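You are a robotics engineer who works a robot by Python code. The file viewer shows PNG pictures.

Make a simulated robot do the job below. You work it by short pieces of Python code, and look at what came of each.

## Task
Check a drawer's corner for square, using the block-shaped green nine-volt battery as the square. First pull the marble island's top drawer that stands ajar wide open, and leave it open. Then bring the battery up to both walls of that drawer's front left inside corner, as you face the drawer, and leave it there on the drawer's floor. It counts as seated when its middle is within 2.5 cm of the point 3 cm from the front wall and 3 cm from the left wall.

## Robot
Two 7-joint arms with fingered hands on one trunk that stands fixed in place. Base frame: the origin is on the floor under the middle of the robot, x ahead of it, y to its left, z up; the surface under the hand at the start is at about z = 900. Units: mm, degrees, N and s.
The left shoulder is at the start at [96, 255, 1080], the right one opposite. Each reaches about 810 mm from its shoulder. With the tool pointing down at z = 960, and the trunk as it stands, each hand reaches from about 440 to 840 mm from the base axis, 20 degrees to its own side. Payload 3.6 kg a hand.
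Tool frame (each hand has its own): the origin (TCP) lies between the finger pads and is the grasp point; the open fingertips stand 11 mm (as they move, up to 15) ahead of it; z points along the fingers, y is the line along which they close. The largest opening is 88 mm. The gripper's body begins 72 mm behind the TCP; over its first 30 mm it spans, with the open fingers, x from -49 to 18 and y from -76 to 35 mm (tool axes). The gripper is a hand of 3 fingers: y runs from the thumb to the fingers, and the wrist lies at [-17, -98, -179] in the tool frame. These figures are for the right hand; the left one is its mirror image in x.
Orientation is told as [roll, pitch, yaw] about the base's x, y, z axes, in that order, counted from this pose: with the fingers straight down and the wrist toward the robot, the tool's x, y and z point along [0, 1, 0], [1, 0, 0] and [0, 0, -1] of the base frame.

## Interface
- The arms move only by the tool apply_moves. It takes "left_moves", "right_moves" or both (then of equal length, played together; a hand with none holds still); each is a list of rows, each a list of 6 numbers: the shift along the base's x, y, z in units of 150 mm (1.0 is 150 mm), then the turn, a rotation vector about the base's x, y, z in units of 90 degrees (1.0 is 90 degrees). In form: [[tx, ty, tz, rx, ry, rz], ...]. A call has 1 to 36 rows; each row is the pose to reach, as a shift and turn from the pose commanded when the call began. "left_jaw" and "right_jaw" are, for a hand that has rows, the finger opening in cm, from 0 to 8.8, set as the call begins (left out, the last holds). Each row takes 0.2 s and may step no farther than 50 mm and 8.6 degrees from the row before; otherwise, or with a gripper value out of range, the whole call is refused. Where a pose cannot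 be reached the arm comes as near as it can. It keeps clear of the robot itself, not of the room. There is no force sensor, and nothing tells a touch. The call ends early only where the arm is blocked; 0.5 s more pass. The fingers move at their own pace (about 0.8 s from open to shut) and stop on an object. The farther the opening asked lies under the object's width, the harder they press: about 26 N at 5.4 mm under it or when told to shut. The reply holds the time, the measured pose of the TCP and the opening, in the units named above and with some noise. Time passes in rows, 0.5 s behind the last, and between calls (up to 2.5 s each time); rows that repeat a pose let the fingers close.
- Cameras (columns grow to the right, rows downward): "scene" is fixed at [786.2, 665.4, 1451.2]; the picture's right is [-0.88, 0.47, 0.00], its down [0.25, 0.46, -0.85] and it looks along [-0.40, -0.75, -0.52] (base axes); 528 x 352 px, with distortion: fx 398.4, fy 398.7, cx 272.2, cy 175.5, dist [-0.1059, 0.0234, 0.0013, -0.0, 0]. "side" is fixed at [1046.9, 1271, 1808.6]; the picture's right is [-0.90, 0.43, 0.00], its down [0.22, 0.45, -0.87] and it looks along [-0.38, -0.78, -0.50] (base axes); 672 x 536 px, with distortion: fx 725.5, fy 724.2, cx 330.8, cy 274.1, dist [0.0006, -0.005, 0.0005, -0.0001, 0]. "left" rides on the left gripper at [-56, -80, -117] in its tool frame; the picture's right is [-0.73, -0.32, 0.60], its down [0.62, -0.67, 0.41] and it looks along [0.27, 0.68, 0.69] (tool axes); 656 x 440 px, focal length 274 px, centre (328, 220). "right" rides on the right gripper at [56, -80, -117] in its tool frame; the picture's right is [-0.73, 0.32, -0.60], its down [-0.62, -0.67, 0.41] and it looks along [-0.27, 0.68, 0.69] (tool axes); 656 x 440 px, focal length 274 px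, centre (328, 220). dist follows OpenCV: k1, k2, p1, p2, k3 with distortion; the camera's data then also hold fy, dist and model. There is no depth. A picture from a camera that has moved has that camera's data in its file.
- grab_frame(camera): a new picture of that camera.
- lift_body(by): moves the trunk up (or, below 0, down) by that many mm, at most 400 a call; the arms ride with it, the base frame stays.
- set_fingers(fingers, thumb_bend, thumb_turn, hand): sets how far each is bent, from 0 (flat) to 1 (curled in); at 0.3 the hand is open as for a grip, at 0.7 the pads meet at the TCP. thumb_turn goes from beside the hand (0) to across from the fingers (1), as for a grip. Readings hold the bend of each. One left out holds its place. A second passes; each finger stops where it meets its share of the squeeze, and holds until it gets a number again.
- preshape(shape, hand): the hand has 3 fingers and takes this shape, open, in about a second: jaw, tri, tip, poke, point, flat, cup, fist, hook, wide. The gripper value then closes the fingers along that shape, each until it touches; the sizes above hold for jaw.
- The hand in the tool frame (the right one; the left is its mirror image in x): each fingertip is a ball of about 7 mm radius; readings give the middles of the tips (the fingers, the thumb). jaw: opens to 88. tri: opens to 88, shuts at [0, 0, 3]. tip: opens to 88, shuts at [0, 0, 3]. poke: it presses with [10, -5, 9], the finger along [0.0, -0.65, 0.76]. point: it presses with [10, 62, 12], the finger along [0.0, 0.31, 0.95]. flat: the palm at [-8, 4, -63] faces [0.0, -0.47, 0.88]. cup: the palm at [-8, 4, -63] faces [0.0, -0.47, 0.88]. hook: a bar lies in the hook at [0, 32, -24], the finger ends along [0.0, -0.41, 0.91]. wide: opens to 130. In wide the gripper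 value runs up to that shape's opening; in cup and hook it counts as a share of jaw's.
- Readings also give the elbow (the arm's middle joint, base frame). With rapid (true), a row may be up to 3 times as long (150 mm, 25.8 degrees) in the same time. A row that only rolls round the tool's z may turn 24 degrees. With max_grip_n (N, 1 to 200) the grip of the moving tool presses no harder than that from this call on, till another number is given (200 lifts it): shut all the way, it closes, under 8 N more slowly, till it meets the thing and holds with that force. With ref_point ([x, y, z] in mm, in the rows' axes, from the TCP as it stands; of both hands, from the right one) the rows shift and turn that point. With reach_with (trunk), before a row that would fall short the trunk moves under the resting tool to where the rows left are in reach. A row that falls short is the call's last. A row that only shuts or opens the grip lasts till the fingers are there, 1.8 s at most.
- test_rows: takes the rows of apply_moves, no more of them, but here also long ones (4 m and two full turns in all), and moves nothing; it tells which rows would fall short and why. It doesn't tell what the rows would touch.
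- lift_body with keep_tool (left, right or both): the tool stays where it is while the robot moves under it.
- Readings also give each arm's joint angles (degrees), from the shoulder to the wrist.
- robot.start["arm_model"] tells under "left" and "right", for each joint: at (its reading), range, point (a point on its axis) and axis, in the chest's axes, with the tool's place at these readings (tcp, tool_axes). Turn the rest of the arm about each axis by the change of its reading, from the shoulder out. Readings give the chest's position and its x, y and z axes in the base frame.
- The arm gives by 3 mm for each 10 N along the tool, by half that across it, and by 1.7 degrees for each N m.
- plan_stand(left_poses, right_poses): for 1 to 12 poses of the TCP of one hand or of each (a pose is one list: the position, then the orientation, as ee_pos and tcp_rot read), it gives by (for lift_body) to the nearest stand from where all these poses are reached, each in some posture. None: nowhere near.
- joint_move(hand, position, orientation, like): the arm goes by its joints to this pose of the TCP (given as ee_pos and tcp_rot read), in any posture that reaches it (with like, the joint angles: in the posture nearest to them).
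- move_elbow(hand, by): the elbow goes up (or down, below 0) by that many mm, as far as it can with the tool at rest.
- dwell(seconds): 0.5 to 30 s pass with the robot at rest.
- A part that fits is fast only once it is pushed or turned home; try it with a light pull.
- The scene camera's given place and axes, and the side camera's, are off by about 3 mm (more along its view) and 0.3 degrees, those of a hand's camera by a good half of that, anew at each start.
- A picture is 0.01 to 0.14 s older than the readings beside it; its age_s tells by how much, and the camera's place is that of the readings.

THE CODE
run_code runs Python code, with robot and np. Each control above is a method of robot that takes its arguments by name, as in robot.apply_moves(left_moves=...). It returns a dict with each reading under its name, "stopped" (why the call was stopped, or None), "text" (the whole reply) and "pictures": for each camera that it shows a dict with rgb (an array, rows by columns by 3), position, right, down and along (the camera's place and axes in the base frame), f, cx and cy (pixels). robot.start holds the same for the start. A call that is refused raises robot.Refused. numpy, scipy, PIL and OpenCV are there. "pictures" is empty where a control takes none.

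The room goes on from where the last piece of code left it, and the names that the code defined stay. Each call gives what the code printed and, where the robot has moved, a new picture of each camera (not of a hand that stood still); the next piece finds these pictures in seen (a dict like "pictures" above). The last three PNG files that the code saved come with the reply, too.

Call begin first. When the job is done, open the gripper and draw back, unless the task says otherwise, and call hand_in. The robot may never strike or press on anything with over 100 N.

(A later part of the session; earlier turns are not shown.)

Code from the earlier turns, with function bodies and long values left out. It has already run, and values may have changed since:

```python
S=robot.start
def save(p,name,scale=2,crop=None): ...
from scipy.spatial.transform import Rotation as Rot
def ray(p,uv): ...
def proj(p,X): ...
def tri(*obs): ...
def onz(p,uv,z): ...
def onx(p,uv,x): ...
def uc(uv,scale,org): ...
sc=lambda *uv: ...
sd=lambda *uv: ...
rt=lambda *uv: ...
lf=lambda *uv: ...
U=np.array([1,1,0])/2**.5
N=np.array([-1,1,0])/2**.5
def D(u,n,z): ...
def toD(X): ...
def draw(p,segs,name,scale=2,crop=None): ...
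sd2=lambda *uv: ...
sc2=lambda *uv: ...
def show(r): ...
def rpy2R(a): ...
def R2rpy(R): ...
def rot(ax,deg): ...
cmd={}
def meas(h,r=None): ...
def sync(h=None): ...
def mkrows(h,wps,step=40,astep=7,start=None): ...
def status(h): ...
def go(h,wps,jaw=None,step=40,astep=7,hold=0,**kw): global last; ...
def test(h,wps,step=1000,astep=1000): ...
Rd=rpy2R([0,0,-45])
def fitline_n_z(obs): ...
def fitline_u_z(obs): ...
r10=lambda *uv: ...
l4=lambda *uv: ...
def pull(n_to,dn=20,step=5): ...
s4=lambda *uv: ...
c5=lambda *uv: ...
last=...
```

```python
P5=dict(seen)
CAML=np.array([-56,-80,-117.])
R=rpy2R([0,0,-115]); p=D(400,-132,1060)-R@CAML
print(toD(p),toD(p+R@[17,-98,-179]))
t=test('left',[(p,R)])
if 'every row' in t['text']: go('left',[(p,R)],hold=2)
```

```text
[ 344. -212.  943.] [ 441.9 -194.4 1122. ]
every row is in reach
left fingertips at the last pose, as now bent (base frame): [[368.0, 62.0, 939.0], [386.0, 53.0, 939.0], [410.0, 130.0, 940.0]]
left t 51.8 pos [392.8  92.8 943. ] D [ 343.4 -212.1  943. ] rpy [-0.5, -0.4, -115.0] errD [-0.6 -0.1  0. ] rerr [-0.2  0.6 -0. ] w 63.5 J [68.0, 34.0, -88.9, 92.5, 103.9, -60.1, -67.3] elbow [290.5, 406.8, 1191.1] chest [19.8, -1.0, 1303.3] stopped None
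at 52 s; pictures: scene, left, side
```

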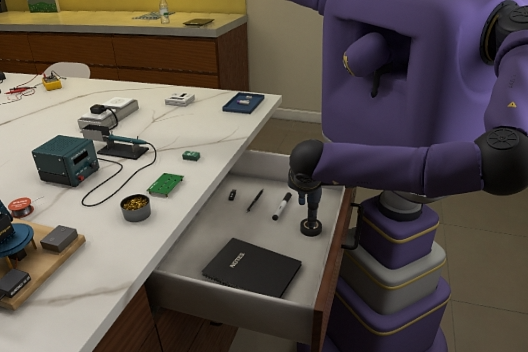

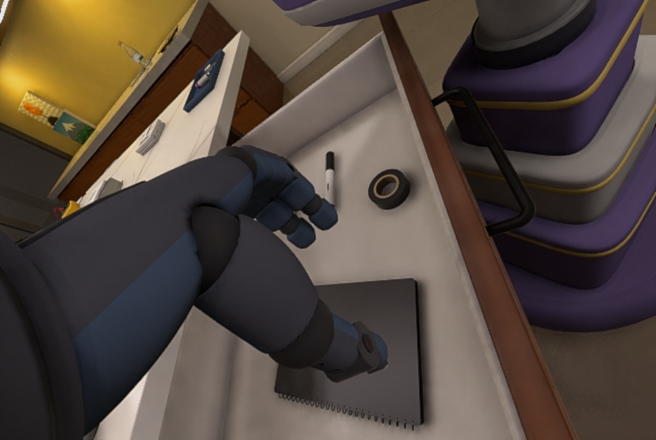

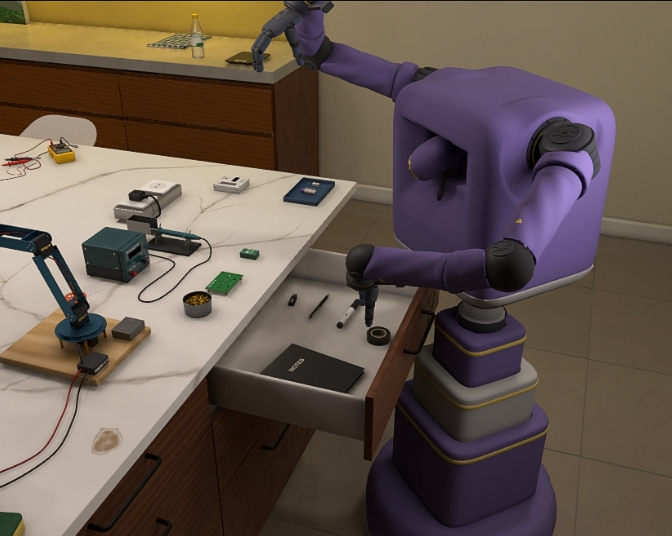

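```python
P6=dict(seen)
nf=-140
segs=[([D(533,nf,868),D(-134,nf,868),D(-134,nf,700),D(533,nf,700)],(0,255,0))]
draw(P6['left'],segs,'a.png',6,(370,0,560,170))
print(toD(P6['left']['position']))
for uv in [(443,84),(444,92)]:
    o,v=ray(P6['left'],uv); print(toD(o+v*(0-o@U)/(v@U)))
```

```text
[ 401.6 -131.4 1059.3]
[  -0.  -115.3  750.9]
[   0.  -118.2  736.3]
at 52 s; pictures: a.png
```

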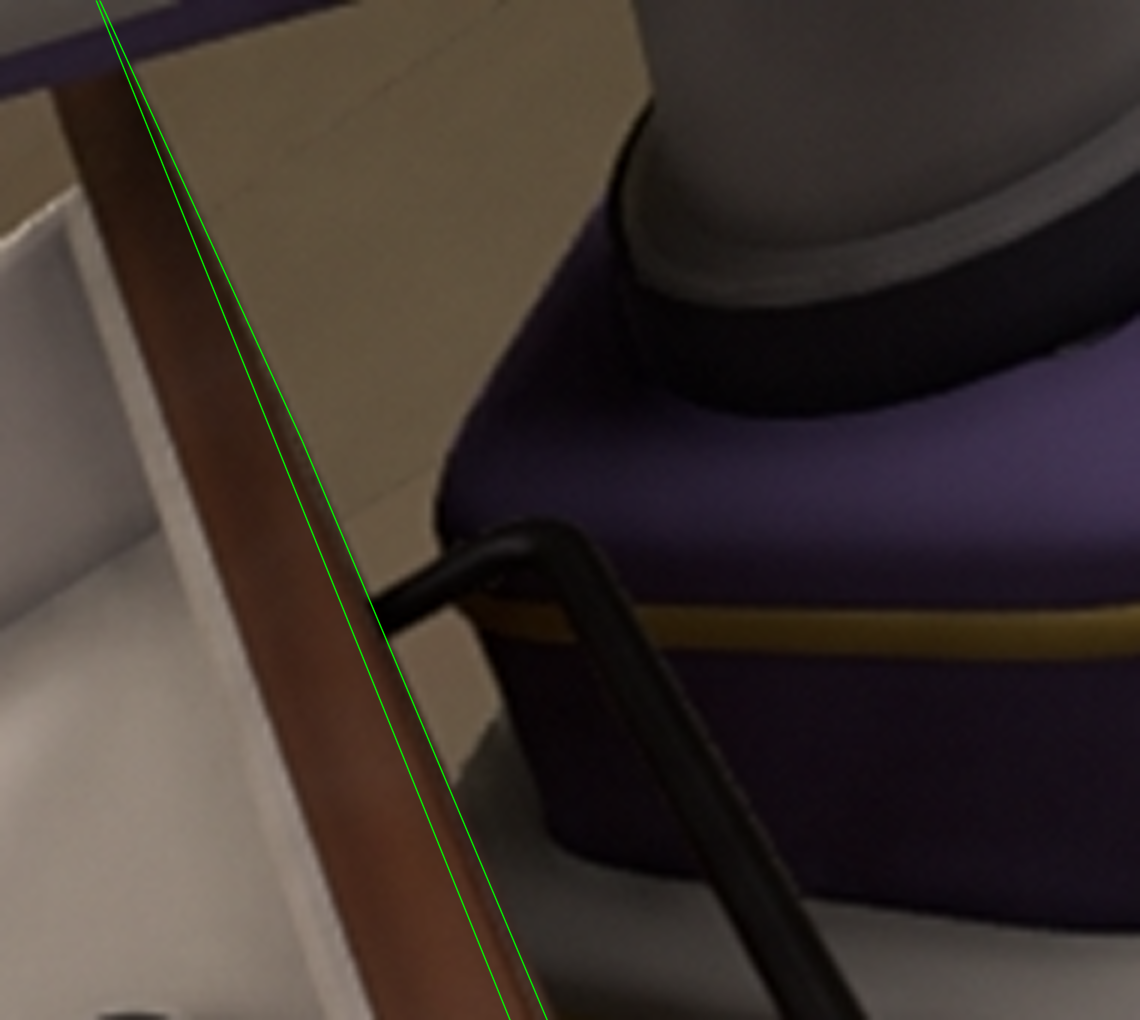

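```python
print('notebook',[toD(onz(P5['left'],uv,737)) for uv in [(408,304),(521,259),(441,146),(364,192)]])
print('notebook6',[toD(onz(P6['left'],uv,737)) for uv in [(421,424),(416,279),(275,395)]])
print('tri',toD(tri((P5['left'],(408,304)),(P6['left'],(421,424)))[0]),toD(tri((P5['left'],(521,259)),(P6['left'],(416,279)))[0]))
print('tape',toD(onz(P6['left'],(388,187),745)),'marker',toD(onz(P5['left'],(563,111),737)),toD(onz(P6['left'],(330,153),737)),'pen',toD(onz(P5['left'],(514,85),732)))
print('battery',[toD(onz(*rt(*uv),917.5)) for uv in [(742,713),(820,696),(830,745),(750,765)]])
for nm,h,p,R in [('A upright','left',D(430,-232,738),rpy2R([0,0,45])),
   ('A lean20','left',D(440,-200,738),rot(U,20)@rpy2R([0,0,45])),
   ('A right','right',D(430,-232,738),rpy2R([0,0,45])),
   ('batt left','left',D(135,-595,910),rpy2R([0,0,-45])),
   ('batt right','right',D(135,-595,910),rpy2R([0,0,45])),
   ('relay right','right',D(215,-350,738),rpy2R([0,0,45])),
   ('relay left','left',D(215,-350,738),rpy2R([0,0,-45])),
   ('relay left 45','left',D(215,-350,738),rpy2R([0,0,45])),
   ]:
    print(nm,'wrist',toD(p+R@[17 if h=='left' else -17,-98,-179]))
    try:
        t=robot.plan_stand(**{h+'_poses':[list(map(float,p))+list(map(float,R2rpy(R)))]});print('   ',t['text'])
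    except Exception as e: print(e)
```

```text
notebook [array([ 422.4, -258.9,  737. ]), array([ 283.9, -231.2,  737. ]), array([ 244. , -438.2,  737. ]), array([ 386.8, -470.1,  737. ])]
notebook6 [array([ 425.3, -257.2,  737. ]), array([ 283.3, -229.7,  737. ]), array([ 392.5, -461.5,  737. ])]
tri [ 426.5 -264.7  719.8] [ 284.3 -229.5  740. ]
tape [ 138.7 -237.2  745. ] marker [ 120.8 -353.2  737. ] [ -11.7 -342.1  737. ] pen [ 112.  -444.5  732. ]
battery [array([ 146.7, -576.2,  917.5]), array([ 146.3, -618.6,  917.5]), array([ 121.5, -617.7,  917.5]), array([ 122.5, -574.9,  917.5])]
A upright wrist [ 332. -215.  917.]
    by: -100.0
A lean20 wrist [ 342.  -245.2  912. ]
    by: -200.0
A right wrist [ 332. -249.  917.]
    by: -400.0
batt left wrist [ 152. -497. 1089.]
    by: None
batt right wrist [  37. -612. 1089.]
    by: -100.0
relay right wrist [ 117. -367.  917.]
    by: -100.0
relay left wrist [ 232. -252.  917.]
    by: -100.0
relay left 45 wrist [ 117. -333.  917.]
    by: -300.0
at 52 s; pictures: scene, side
```

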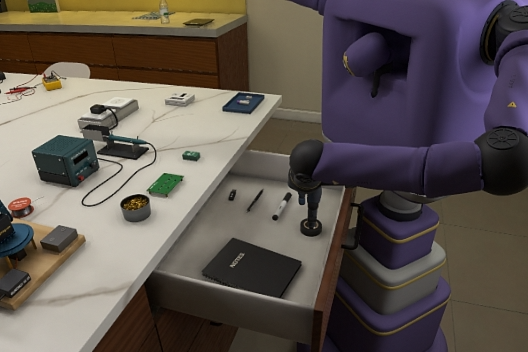

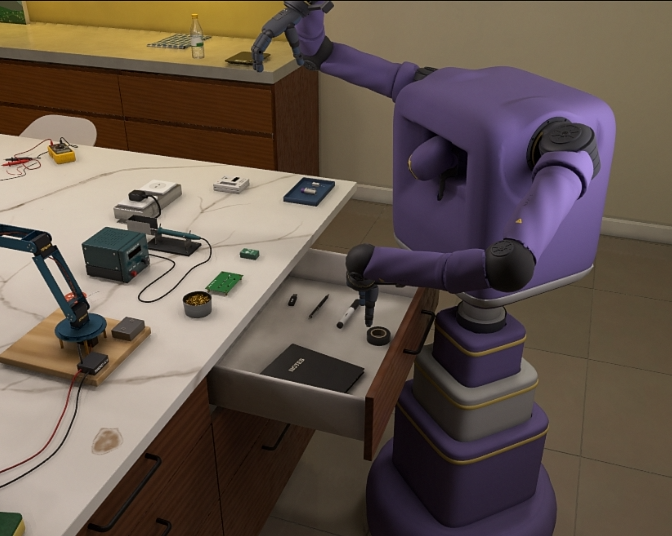

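```python
from scipy.optimize import least_squares
AM=S['arm_model']
def chest_at(by):  # by relative to chest z=1302.5
    t=np.radians(2.61-by*9.03/219.2); return np.array([19.5-by*59.8/219.2,0,1302.5+by]),rot([0,1,0],np.degrees(t))
def rodr(a,th):
    K=np.array([[0,-a[2],a[1]],[a[2],0,-a[0]],[-a[1],a[0],0]]);return np.eye(3)+np.sin(th)*K+(1-np.cos(th))*K@K
def fk(h,q,by=0):
    m=AM[h]; c,Rc=chest_at(by); R=Rc.copy(); t=c.copy(); pts=[]
    for i in range(7):
        a=np.array(m['axis'][i]);a/=np.linalg.norm(a);p=np.array(m['point'][i])
        pts.append(R@p+t)
        Ri=rodr(a,np.radians(q[i]-m['at'][i])); t=t+R@(p-Ri@p); R=R@Ri
    return R@np.array(m['tcp'])+t,R@np.array(m['tool_axes']).T,np.array(pts)
p,R,pts=fk('left',last['left_joint angles']); print(p,R2rpy(R),pts[3],last['left_ee_pos'],last['left_tcp_rot'],last['left_elbow'])
def chestdist(X,by):
    c,Rc=chest_at(by); L=(np.atleast_2d(X)-c)@Rc
    rr=45; q=np.abs(L-[8,0,-130])-(np.array([180,200,215])-rr)
    return np.linalg.norm(np.maximum(q,0),axis=1)+np.minimum(q.max(1),0)-rr
def armclear(h,q,by):
    p,R,pts=fk(h,q,by); sh,el,wr=pts[1],pts[3],pts[5]
    a=chestdist([sh+(el-sh)*s for s in np.linspace(.4,1,6)],by)-50
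    b=chestdist([el+(wr-el)*s for s in np.linspace(0,1,8)],by)-45
    return min(a.min(),b.min())
def ik(h,p,R,by=0,q0=None,clear=10):
    lo,hi=np.array(AM[h]['range']).T; lo=lo+2;hi=hi-2; lo[3]=15
    q0=np.array(q0 if q0 is not None else [55,20,-80,60,50,-40,20],float)
    def f(q):
        P,Q,_=fk(h,q,by)
        return np.r_[P-p,3*Rot.from_matrix(Q@R.T).as_rotvec(degrees=True),min(0,armclear(h,q,by)-clear),0.003*(q-q0)]
    s=least_squares(f,np.clip(q0,lo+1,hi-1),bounds=(lo,hi),max_nfev=60)
    return s.x.round(0),round(float(np.linalg.norm(s.fun[:7])),1),round(float(armclear(h,s.x,by)),0)
print(armclear('left',[61.0, 4.8, -88.1, 51.3, 59.1, -33.5, 9.1],0),armclear('left',[120.4, 22.0, -57.9, 95.1, 73.8, -115.5, 64.7],-219))
cases=[('A upright','left',D(430,-232,738),rpy2R([0,0,45])),
   ('A lean20','left',D(440,-200,738),rot(U,20)@rpy2R([0,0,45])),
   ('batt right','right',D(135,-595,910),rpy2R([0,0,45])),
   ('batt right-45','right',D(135,-595,910),rpy2R([0,0,-45])),
   ('relay right','right',D(215,-350,738),rpy2R([0,0,45])),
   ('relay left','left',D(215,-350,738),rpy2R([0,0,-45])),
   ('relay left2','left',D(330,-330,748),rpy2R([0,0,-45])),
   ('counter left','left',D(370,-520,910),rpy2R([0,0,-45])),
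   ]
for nm,h,p,R in cases:
    for by in (0,-50): print(nm,by,ik(h,p,R,by))
```

```text
[390.07193857  93.0748558  943.20841653] [  -0.29193243   -0.31180029 -115.00550523] [ 285.91150839  405.45560733 1188.75729059] [392.8, 92.8, 943.0] [-0.5, -0.4, -115.0] [290.5, 406.8, 1191.1]
4.048899623431538 45.37203222740001
A upright 0 (array([ 38.,  10., -76.,  60.,   3., -77., 111.]), 0.0, 15.0)
A upright -50 (array([ 37.,  15., -70.,  77.,   1., -88., 107.]), 0.0, 27.0)
A lean20 0 (array([ 47.,   5., -90.,  50.,  21., -85., 104.]), 7.1, 5.0)
A lean20 -50 (array([ 47.,  11., -81.,  67.,  15., -99., 100.]), 0.0, 18.0)
batt right 0 (array([ 46.,  53., -58.,  80.,  85., -45., -33.]), 0.0, 97.0)
batt right -50 (array([ 50.,  59., -58.,  90.,  84., -48., -25.]), 0.0, 105.0)
batt right-45 0 (array([ 57.,  46., -79.,  94.,  27., -81., 101.]), 0.0, 86.0)
batt right-45 -50 (array([ 65.,  51., -81., 103.,  32., -87., 102.]), 0.0, 93.0)
relay right 0 (array([ 34.,  28., -79.,  80.,  26., -29.,  23.]), 0.0, 53.0)
relay right -50 (array([ 37.,  34., -78.,  94.,  24., -38.,  28.]), 0.0, 65.0)
relay left 0 (array([ 43.,   2., -94.,  61.,  15., -31.,  48.]), 23.1, -7.0)
relay left -50 (array([ 46.,   5., -90.,  74.,  17., -43.,  45.]), 8.7, 3.0)
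relay left2 0 (array([ 45.,   8., -84.,  56.,  37., -28.,  19.]), 0.0, 12.0)
relay left2 -50 (array([ 47.,  15., -82.,  74.,  31., -39.,  26.]), 0.0, 27.0)
counter left 0 (array([ 71.,  -6., -96.,  38.,  71., -26.,   9.]), 56.9, -24.0)
counter left -50 (array([ 78.,  -4., -95.,  45.,  72., -33.,  12.]), 40.8, -17.0)
at 52 s; pictures: none, as the robot has not moved
```

```python
by=-40
for nm,p in [('floor 228,-290',D(228,-290,740)),('floor 225,-320',D(225,-320,740)),('nb 320,-310',D(320,-310,749))]:
    for yaw in (-60,-45,-30,-15,0,15,30,45):
        R=rpy2R([0,0,yaw])
        print(nm,yaw,'L',ik('left',p,R,by)[1:],'R',ik('right',p,R,by)[1:])
```

```text
floor 228,-290 -60 L (0.0, 25.0) R (12.9, 1.0)
floor 228,-290 -45 L (0.0, 16.0) R (4.2, 6.0)
floor 228,-290 -30 L (0.0, 10.0) R (0.0, 10.0)
floor 228,-290 -15 L (0.0, 10.0) R (0.0, 10.0)
floor 228,-290 0 L (7.9, 4.0) R (0.0, 10.0)
floor 228,-290 15 L (19.1, -3.0) R (0.0, 10.0)
floor 228,-290 30 L (30.6, -11.0) R (0.0, 17.0)
floor 228,-290 45 L (41.7, -18.0) R (0.0, 41.0)
floor 225,-320 -60 L (0.0, 14.0) R (5.9, 5.0)
floor 225,-320 -45 L (0.0, 11.0) R (0.0, 10.0)
floor 225,-320 -30 L (2.3, 8.0) R (0.0, 10.0)
floor 225,-320 -15 L (9.4, 3.0) R (0.0, 10.0)
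floor 225,-320 0 L (19.8, -4.0) R (0.0, 10.0)
floor 225,-320 15 L (31.2, -12.0) R (0.0, 26.0)
floor 225,-320 30 L (42.8, -19.0) R (0.0, 39.0)
floor 225,-320 45 L (53.5, -26.0) R (0.0, 57.0)
nb 320,-310 -60 L (0.0, 31.0) R (41.8, -18.0)
nb 320,-310 -45 L (0.0, 31.0) R (31.6, -12.0)
nb 320,-310 -30 L (0.0, 27.0) R (20.9, -5.0)
nb 320,-310 -15 L (0.0, 22.0) R (10.3, 2.0)
nb 320,-310 0 L (0.0, 13.0) R (1.4, 9.0)
nb 320,-310 15 L (4.5, 6.0) R (0.0, 16.0)
nb 320,-310 30 L (14.8, -1.0) R (0.0, 21.0)
nb 320,-310 45 L (25.5, -8.0) R (0.0, 25.0)
at 52 s; pictures: none, as the robot has not moved
```

```python
R=rpy2R([0,0,45]); p=D(430,-240,930)
print(ik('left',p,R,0))
t=test('left',[(D(400,-240,980),rpy2R([0,0,-45])),(p,R)])
if 'every row' in t['text']: go('left',[(D(400,-240,980),rpy2R([0,0,-45])),(p,R)],jaw=8.8,hold=2)
```

```text
(array([  48.,   20.,  -69.,   96.,   13., -108.,  104.]), 0.0, 37.0)
every row is in reach
left fingertips at the last pose, as now bent (base frame): [[508.0, 155.0, 926.0], [494.0, 169.0, 926.0], [445.0, 105.0, 927.0]]
left t 57.0 pos [473.4 134.4 928.4] D [ 429.8 -239.7  928.4] rpy [0.1, 0.0, 45.2] errD [-0.2  0.3 -1.6] rerr [0.1 0.1 0.2] w 82.3 J [51.8, 21.0, -74.8, 97.4, 17.9, -107.4, 109.0] elbow [268.9, 341.1, 1111.5] chest [19.8, -1.2, 1302.8] stopped None
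at 57 s; pictures: scene, left, side
```

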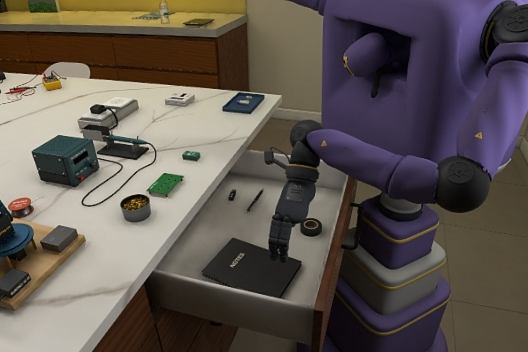

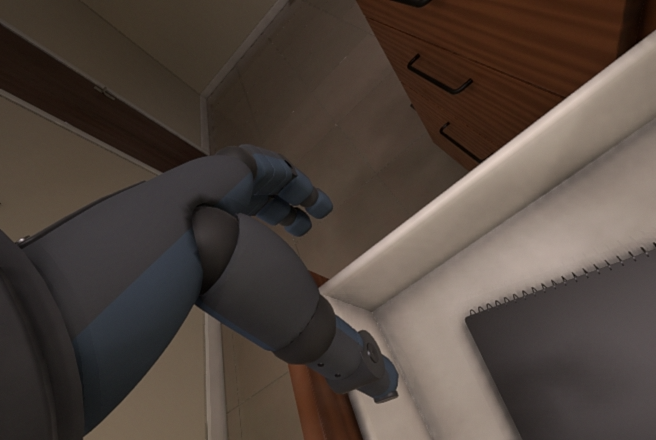

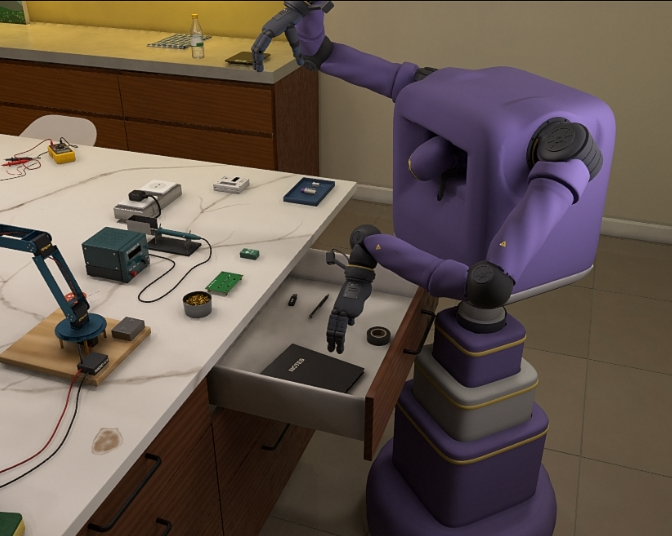

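```python
P7=dict(seen)
print('nb corner',[toD(x) if i==0 else x for i,x in enumerate(tri((P5['left'],(408,304)),(P6['left'],(421,424)),(P7['left'],(466,318))))])
for z in (724,728,732): print(z,'corner',toD(onz(P7['left'],(372,311),z)),'left line',toD(onz(P7['left'],(600,155),z)),'front line',toD(onz(P7['left'],(430,430),z)))
print('top',toD(onz(P7['left'],(322,292),832)))
ul,nw,zf=488,-170.5,728
segs=[([D(ul,-450,zf),D(ul,nw,zf),D(300,nw,zf)],(0,255,0)),([D(ul,nw,zf),D(ul,nw,832)],(0,255,0)),([D(ul,-450,832),D(ul,nw,832),D(300,nw,832)],(255,255,0))]
draw(P7['left'],segs,'a.png',4,(290,200,560,440))
draw(P5['left'],segs,'b.png',4,(290,200,560,440))
save(P7['scene'],'c.png',6,(240,100,380,280))
```

```text
nb corner [array([ 425.6, -261. ,  729.6]), [1.6, 0.8, 1.3]]
724 corner [ 490.8 -169.2  724. ] left line [ 490.8 -460.3  724. ] front line [ 361.7 -170.3  724. ]
728 corner [ 489.  -170.7  728. ] left line [ 489.1 -458.1  728. ] front line [ 361.5 -171.9  728. ]
732 corner [ 487.3 -172.3  732. ] left line [ 487.4 -456.2  732. ] front line [ 361.4 -173.5  732. ]
top [ 488.8 -171.6  832. ]
at 57 s; pictures: a.png, b.png, c.png
```

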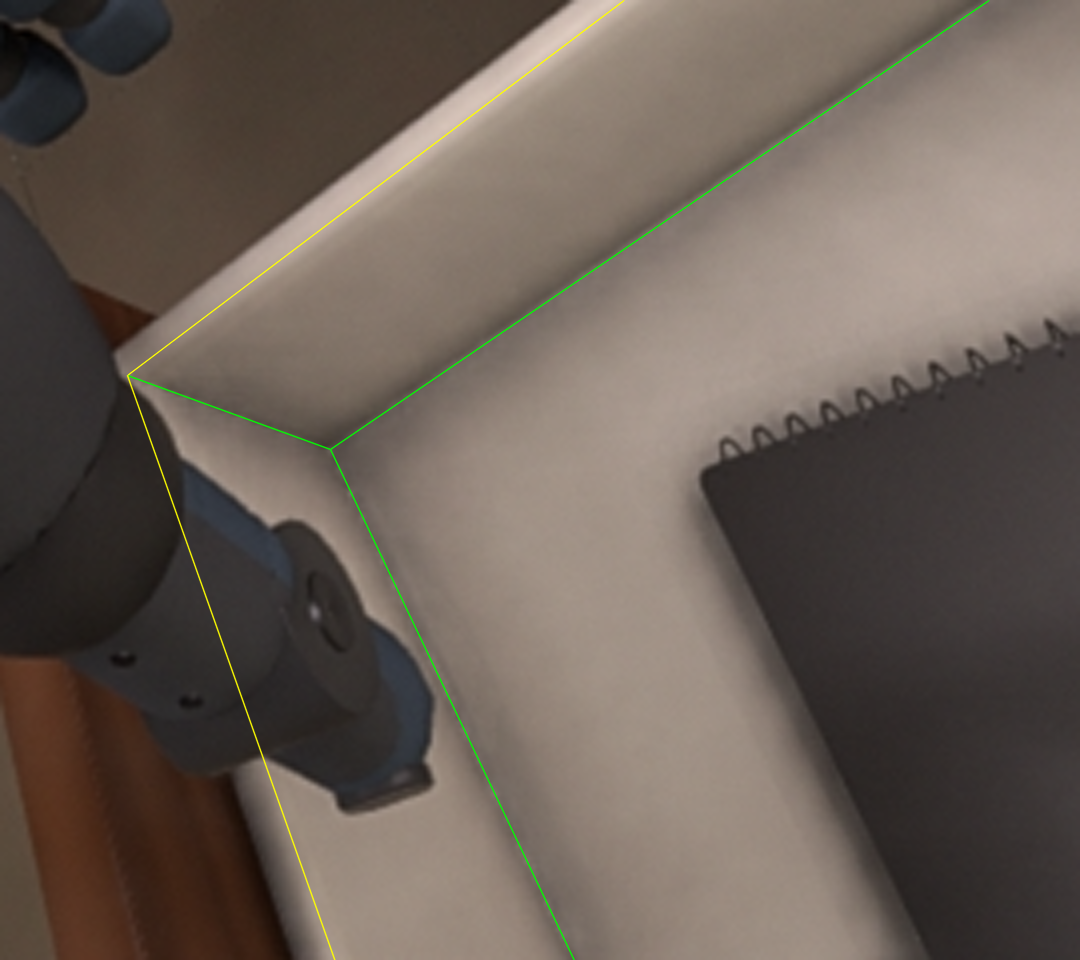

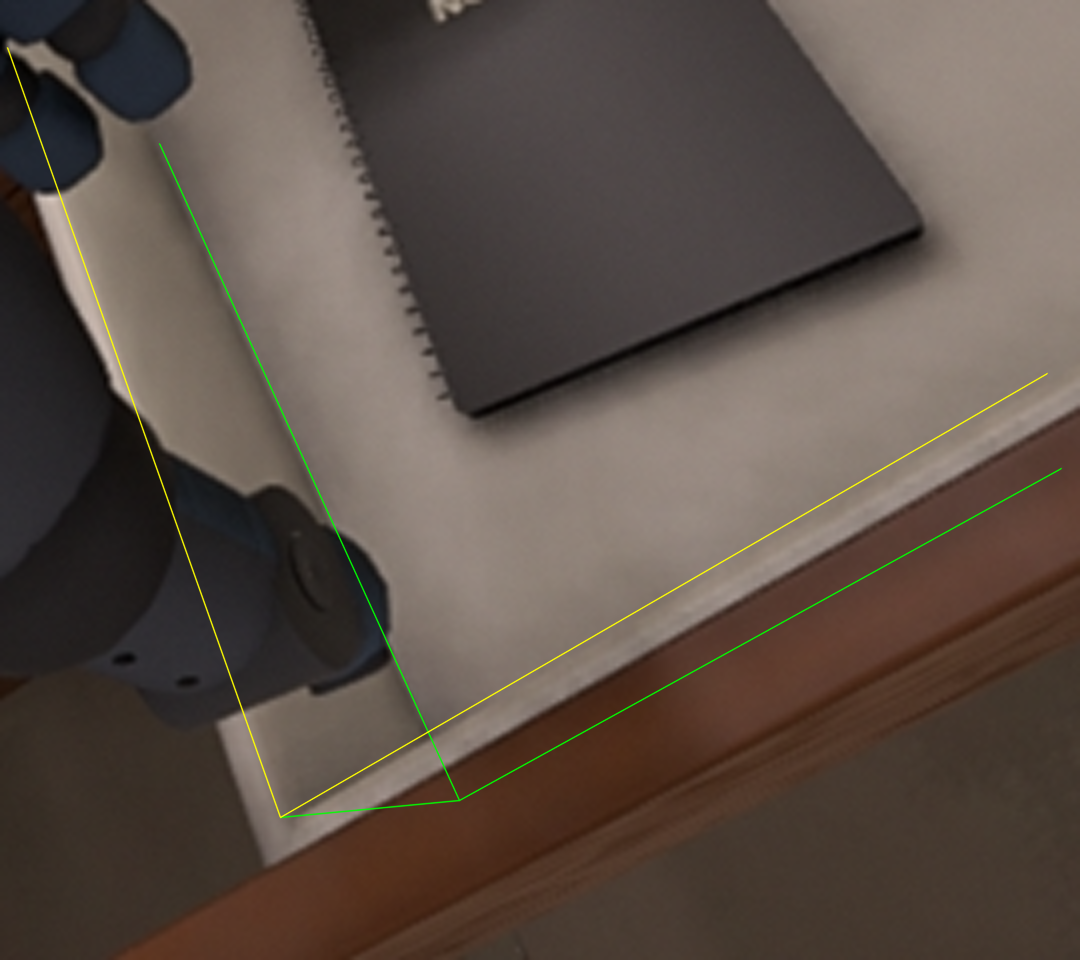

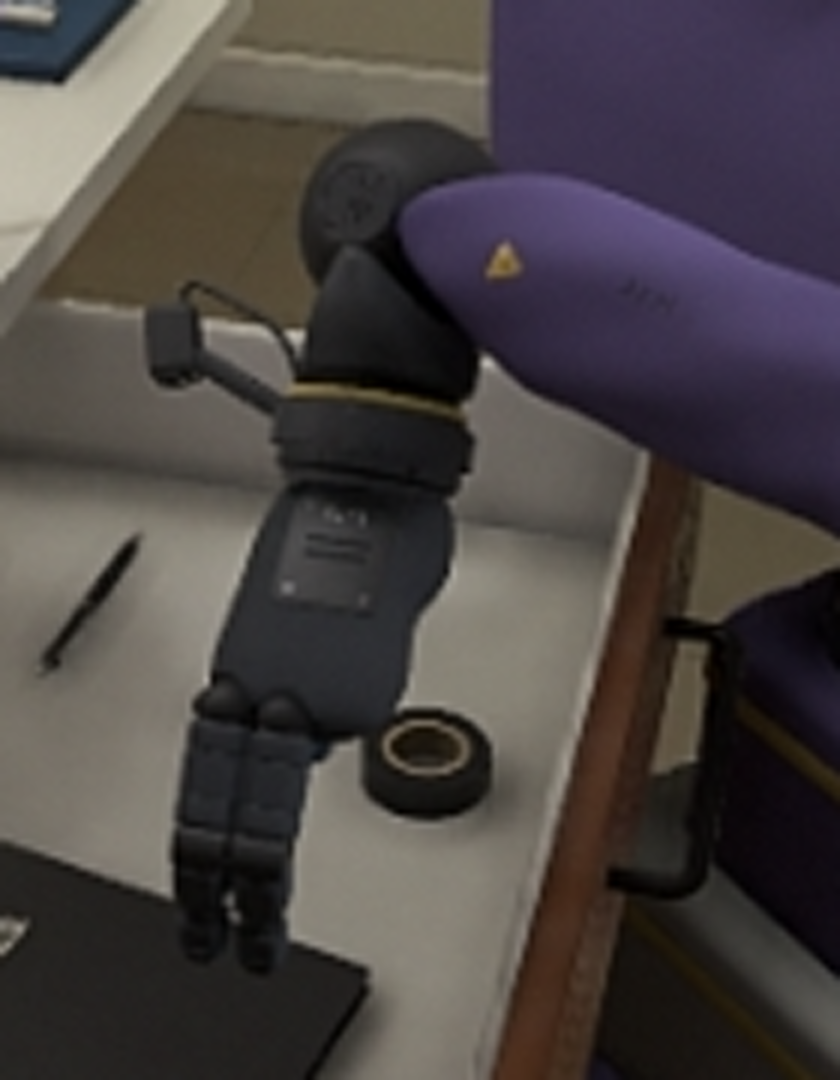

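```python
Rb=rpy2R([0,0,-115]); R=rot(Rb[:,0],-35)@Rb
print(toD(R[:,2]*100),toD(R@[.27,.68,.69]*100))
p=D(400,-270,925)-R@CAML
print('tcp',toD(p),'wrist',toD(p+R@[17,-98,-179]),'thumb',toD(p+R@[0,-60,10]),'thumbbase',toD(p+R@[0,-80,-80]),ik('left',p,R,0))
wps=[(D(400,-260,980),rpy2R([0,0,-45])),(D(330,-300,960),Rb),(p,R)]
t=test('left',wps)
```

```text
[-53.9 -19.6 -81.9] [-80.3 -58.  -17.5]
tcp [ 294.5 -368.   875. ] wrist [ 472.2 -321.4  965.5] thumb [ 335.3 -353.1  832.4] thumbbase [ 399.2 -329.9  894.7] (array([  61.,    2.,  -94.,   31.,  155.,  -66., -118.]), 34.1, -4.0)
left hand would fall short: row 3 (row 3: the arm is stretched; short by 28.0 mm and 11.0 degrees; the last pose is in reach with the trunk moved by -150.0 mm; with reach_with the robot looks for a place from which the rows are in reach)
left fingertips at the last pose, as now bent (base frame): [[441.0, -87.0, 901.0], [459.0, -96.0, 901.0], [486.0, -14.0, 843.0]]
at 57 s; pictures: scene, side
```

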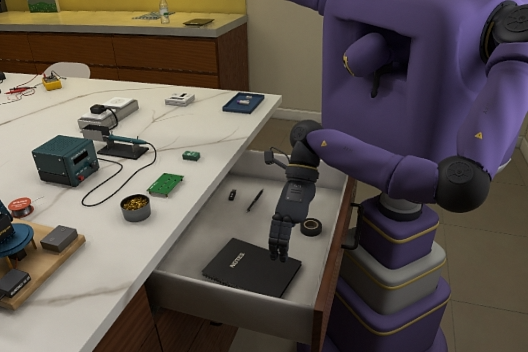

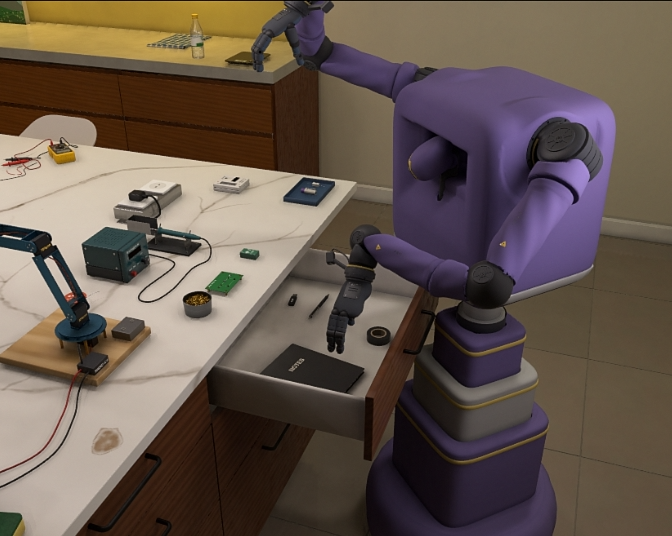

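```python
R=rot(Rb[:,0],-30)@Rb
p=D(400,-180,935)-R@CAML
print('tcp',toD(p),'wrist',toD(p+R@[17,-98,-179]),'thumb',toD(p+R@[0,-60,10]),'thumbbase',toD(p+R@[0,-80,-80]),ik('left',p,R,0))
wps=[(D(400,-260,980),rpy2R([0,0,-45])),(D(330,-260,960),Rb),(p,R)]
t=test('left',wps)
if 'every row' in t['text']: go('left',wps,hold=2)
```

```text
tcp [ 299.1 -276.3  873.7] wrist [ 468.7 -232.7  979.7] thumb [ 343.2 -260.3  835. ] thumbbase [ 401.8 -239.   903. ] (array([  47.,   13.,  -65.,   50.,  119.,  -75., -104.]), 0.0, 23.0)
every row is in reach
left fingertips at the last pose, as now bent (base frame): [[379.0, -21.0, 896.0], [397.0, -30.0, 896.0], [426.0, 56.0, 846.0]]
left t 63.2 pos [407.1  16.8 872.5] D [ 299.7 -276.   872.5] rpy [-0.2, -30.4, -115.1] errD [ 0.7  0.3 -1.2] rerr [-0.3  0.3 -0.2] w 82.3 J [50.3, 14.5, -73.4, 50.7, 127.1, -71.4, -106.5] elbow [270.1, 308.7, 1101.6] chest [19.8, -1.2, 1303.4] stopped None
at 63 s; pictures: scene, left, side
```

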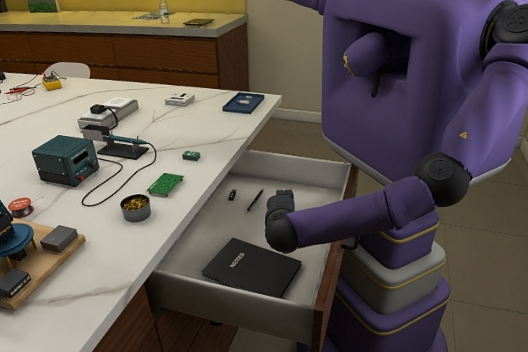

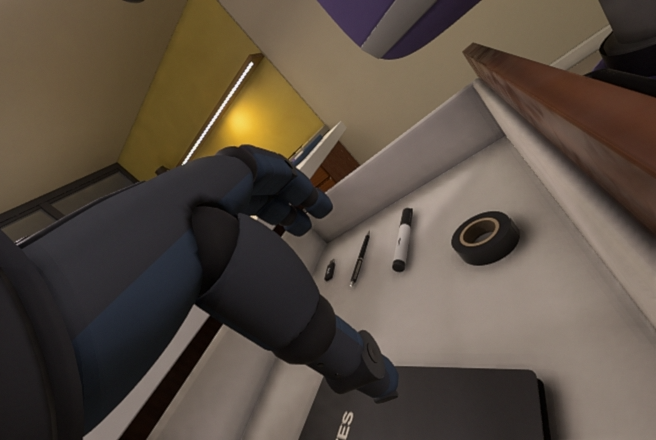

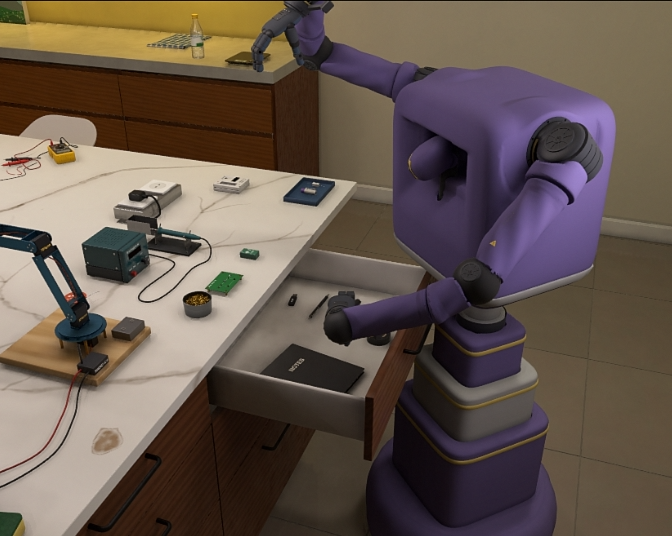

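```python
P8=dict(seen)
print(P8['left']['position'])
for uv in [(365,52),(385,59),(410,52),(440,36),(460,20),(478,3)]:
    o,v=ray(P8['left'],uv)
    print(uv,'elev',np.degrees(np.arcsin(v[2])).round(2),[ (o+v*s).round(0) for s in (250,350,450)])
print('nb corner R',[toD(x) if i==0 else x for i,x in enumerate(tri((P5['left'],(520,257)),(P6['left'],(415,280)),(P8['left'],(533,371))))])
print('pen tip',[toD(x) if i==0 else x for i,x in enumerate(tri((P5['left'],(513,86)),(P8['left'],(351,287))))])
print('right floor corner',toD(onz(P8['left'],(506,137),727)))
```

```text
[410.8 156.9 933.4]
(365, 52) elev 3.88 [array([266., -46., 950.]), array([ 208., -127.,  957.]), array([ 150., -208.,  964.])]
(385, 59) elev 0.62 [array([259., -42., 936.]), array([ 198., -121.,  937.]), array([ 137., -200.,  938.])]
(410, 52) elev -1.48 [array([246., -31., 927.]), array([ 180., -106.,  924.]), array([ 115., -182.,  922.])]
(440, 36) elev -2.93 [array([231., -17., 921.]), array([159., -86., 916.]), array([  88., -155.,  910.])]
(460, 20) elev -3.19 [array([222.,  -6., 919.]), array([146., -71., 914.]), array([  70., -136.,  908.])]
(478, 3) elev -3.11 [array([214.,   4., 920.]), array([135., -58., 914.]), array([  56., -119.,  909.])]
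nb corner R [array([ 282.9, -233.1,  734.8]), [1.0, 1.2, 0.2]]
pen tip [array([ 109. , -451.3,  723.9]), [0.1, 0.1]]
right floor corner [ -81.6 -172.4  727. ]
at 63 s; pictures: none, as the robot has not moved
```

```python
go('left',[(D(340,-260,960),Rb),(D(400,-260,980),rpy2R([0,0,-45]))],hold=1)
def Rof(yaw,tilt=0,lean=0):
    R=rpy2R([0,0,yaw])
    # tilt>0: wrist lower (toward -y); lean>0: hand leans toward tool -x
    return R@rot([0,1,0],lean)@rot([1,0,0],-tilt)
print(toD(Rof(45,0,20)@[17,-98,-179]),toD(Rof(45,15,0)@[17,-98,-179]))
for by in (0,-15):
  for nm,p in [('228,-290',D(228,-290,738)),('235,-285',D(235,-285,738)),('235,-300',D(235,-300,738))]:
    for yaw in (-90,-75,-60,-45): print(by,nm,yaw,'L',ik('left',p,Rof(yaw),by)[1:],'R',yaw+90,ik('right',p,Rof(yaw+90),by)[1:])
for yaw in (-75,-60,-45):
    R=Rof(yaw);test('left',[(D(235,-290,900),R),(D(235,-290,738),R)])
R=Rof(45);test('left',[(D(432,-232,930),R),(D(432,-232,738),R)])
```

```text
left t 66.5 pos [465.9  98.4 980.7] D [ 399.  -259.9  980.7] rpy [-0.3, -0.4, -44.8] errD [-1.   0.1  0.7] rerr [-0.5 -0.1  0.2] w 82.3 J [72.1, 40.5, -91.1, 107.6, 51.4, -47.8, 32.9] elbow [276.1, 432.4, 1216.4] chest [19.7, -0.7, 1302.1] stopped None
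[-98.  -45.2 174. ] [-141.    17.   147.5]
0 228,-290 -90 L (3.0, 8.0) R 0 (0.0, 10.0)
0 228,-290 -75 L (0.0, 12.0) R 15 (0.0, 10.0)
0 228,-290 -60 L (0.0, 15.0) R 30 (0.0, 13.0)
0 228,-290 -45 L (0.0, 10.0) R 45 (0.0, 36.0)
0 235,-285 -90 L (0.6, 10.0) R 0 (0.0, 10.0)
0 235,-285 -75 L (0.0, 15.0) R 15 (0.0, 10.0)
0 235,-285 -60 L (0.0, 18.0) R 30 (0.0, 12.0)
0 235,-285 -45 L (0.0, 10.0) R 45 (0.0, 34.0)
0 235,-300 -90 L (6.4, 5.0) R 0 (0.0, 10.0)
0 235,-300 -75 L (0.5, 10.0) R 15 (0.0, 10.0)
0 235,-300 -60 L (0.0, 13.0) R 30 (0.0, 22.0)
0 235,-300 -45 L (0.0, 10.0) R 45 (0.0, 42.0)
-15 228,-290 -90 L (0.0, 11.0) R 0 (0.0, 10.0)
-15 228,-290 -75 L (0.0, 17.0) R 15 (0.0, 10.0)
-15 228,-290 -60 L (0.0, 19.0) R 30 (0.0, 23.0)
-15 228,-290 -45 L (0.0, 10.0) R 45 (0.0, 37.0)
-15 235,-285 -90 L (0.0, 14.0) R 0 (0.0, 10.0)
-15 235,-285 -75 L (0.0, 20.0) R 15 (0.0, 10.0)
-15 235,-285 -60 L (0.0, 22.0) R 30 (0.0, 18.0)
-15 235,-285 -45 L (0.0, 15.0) R 45 (0.0, 35.0)
-15 235,-300 -90 L (1.9, 8.0) R 0 (0.0, 10.0)
-15 235,-300 -75 L (0.0, 14.0) R 15 (0.0, 14.0)
-15 235,-300 -60 L (0.0, 17.0) R 30 (0.0, 29.0)
-15 235,-300 -45 L (0.0, 14.0) R 45 (0.0, 45.0)
every row is in reach
left fingertips at the last pose, as now bent (base frame): [[375.0, -91.0, 734.0], [394.0, -86.0, 734.0], [358.0, 11.0, 736.0]]
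every row is in reach
left fingertips at the last pose, as now bent (base frame): [[388.0, -88.0, 734.0], [405.0, -78.0, 734.0], [345.0, 6.0, 736.0]]
every row is in reach
left fingertips at the last pose, as now bent (base frame): [[400.0, -82.0, 734.0], [414.0, -68.0, 734.0], [334.0, -3.0, 736.0]]
every row is in reach
left fingertips at the last pose, as now bent (base frame): [[513.0, 170.0, 734.0], [498.0, 184.0, 734.0], [433.0, 104.0, 736.0]]
at 67 s; pictures: scene, left, side
```

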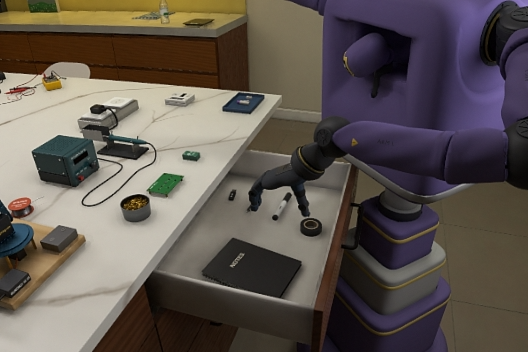

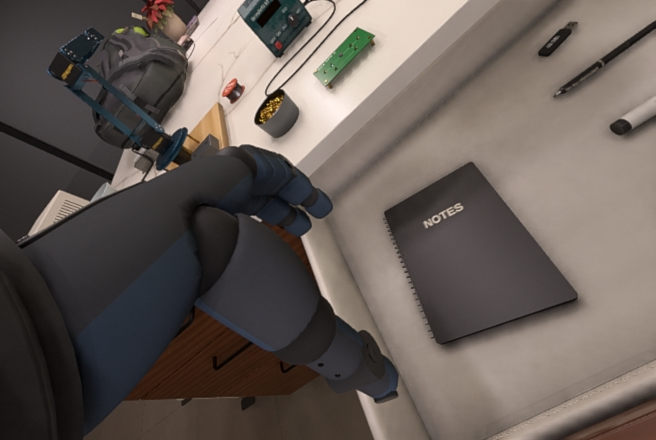

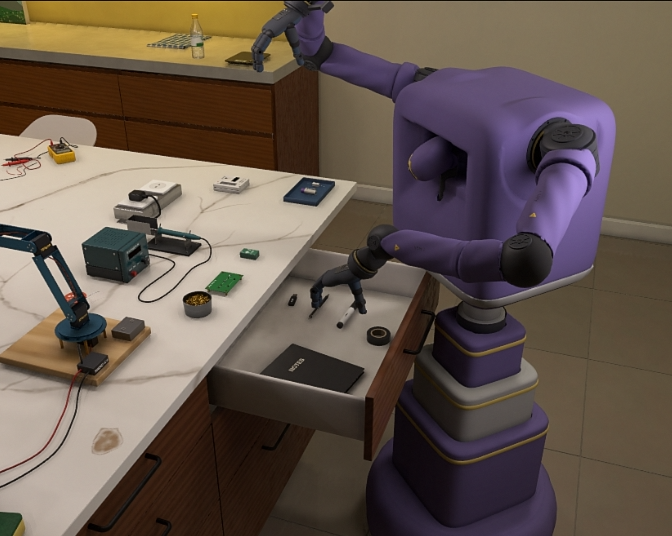

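```python
P9=dict(seen)
go('left',[(D(560,-190,1020),Rd)])
sync('right')
R=rpy2R([0,0,45]); wps=[(D(135,-590,1200),rpy2R([0,0,20])),(D(135,-597,1010),R)]
t=test('right',wps+[(D(135,-597,1010),Rd),(D(135,-597,912),Rd)])
if 'every row' in t['text']: go('right',wps,hold=2)
```

```text
left t 68.1 pos [ 529.   261.4 1017.5] D [ 558.9 -189.2 1017.5] rpy [-0.1, -0.3, -44.8] errD [-1.1  0.8 -2.5] rerr [-0.3 -0.1  0.2] w 82.3 J [78.3, 56.0, -88.9, 93.7, 87.2, -42.8, -9.3] elbow [229.0, 497.9, 1254.4] chest [20.6, -1.1, 1300.2] stopped None
every row is in reach
right fingertips at the last pose, as now bent (base frame): [[560.0, -356.0, 909.0], [546.0, -370.0, 909.0], [481.0, -291.0, 911.0]]
right t 71.7 pos [ 515.1 -325.6 1011.8] D [ 134.  -594.5 1011.8] rpy [0.4, 0.0, 45.0] errD [-1.   2.5  1.8] rerr [0.3 0.3 0. ] w 87.6 J [58.2, 60.7, -63.4, 91.4, 87.5, -51.6, -22.7] elbow [187.5, -515.4, 1216.7] chest [19.5, -0.1, 1305.3] stopped None
at 72 s; pictures: scene, right, left, side
```

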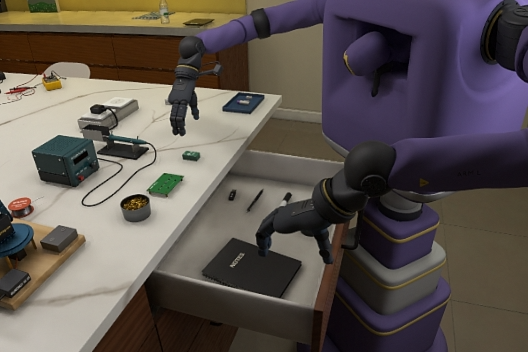

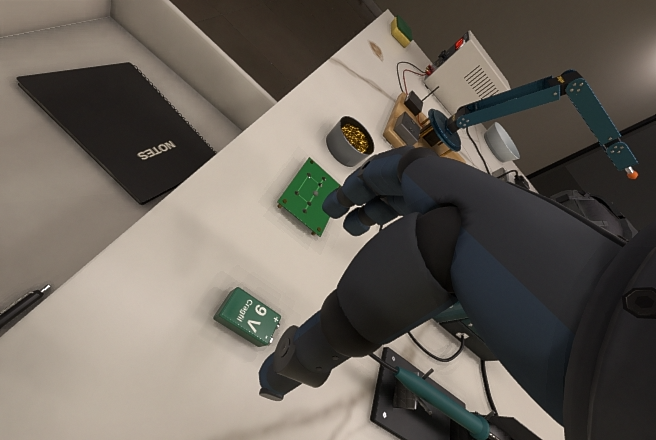

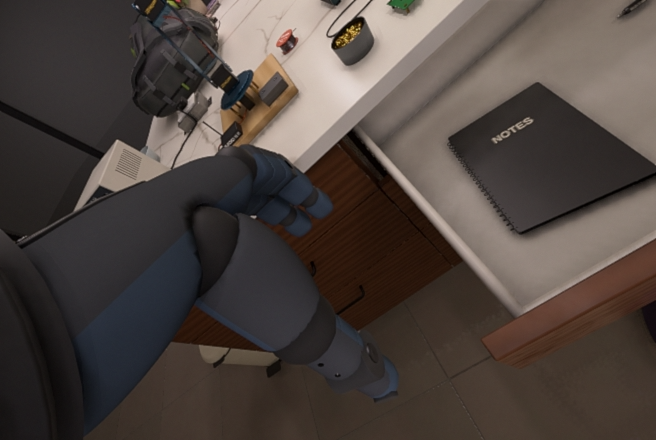

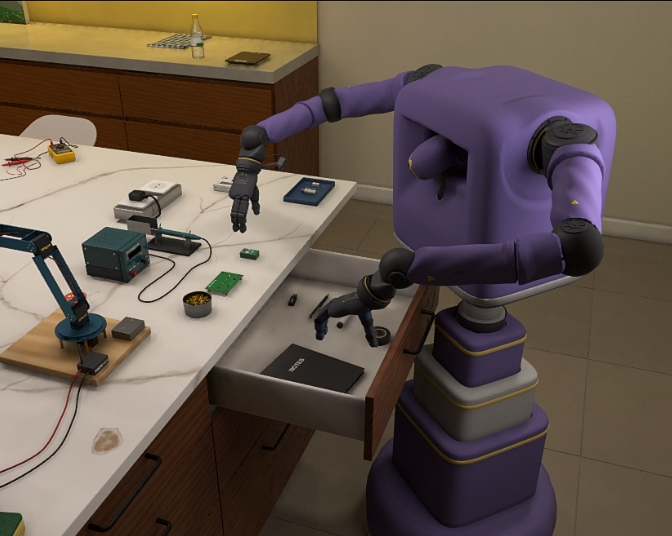

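```python
P10=dict(seen)
sync('right')
go('right',[(D(135,-597,990),Rd)],hold=2)
P11={'right':robot.grab_frame(camera='right')['pictures']['right']}
def around(p,X,half=45):
    c=proj(p,X)[0].astype(int); return (max(0,c[0]-half),max(0,c[1]-half),c[0]+half,c[1]+half)
c10=around(P10['right'],D(134,-597,910));c11=around(P11['right'],D(134,-597,910));print(c10,c11)
save(P10['right'],'a.png',10,c10);save(P11['right'],'b.png',10,c11)
```

```text
right t 75.0 pos [ 518.9 -328.   988.4] D [ 135.  -598.8  988.4] rpy [-0.4, -0.1, -45.0] errD [-0.  -1.8 -1.6] rerr [-0.4  0.2 -0. ] w 87.6 J [54.5, 47.7, -63.8, 102.6, 28.3, -93.9, 91.7] elbow [225.1, -471.0, 1170.5] chest [21.1, -0.1, 1302.4] stopped None
(np.int64(205), np.int64(267), np.int64(295), np.int64(357)) (np.int64(218), np.int64(260), np.int64(308), np.int64(350))
at 75 s; pictures: scene, right, side, a.png, b.png
```

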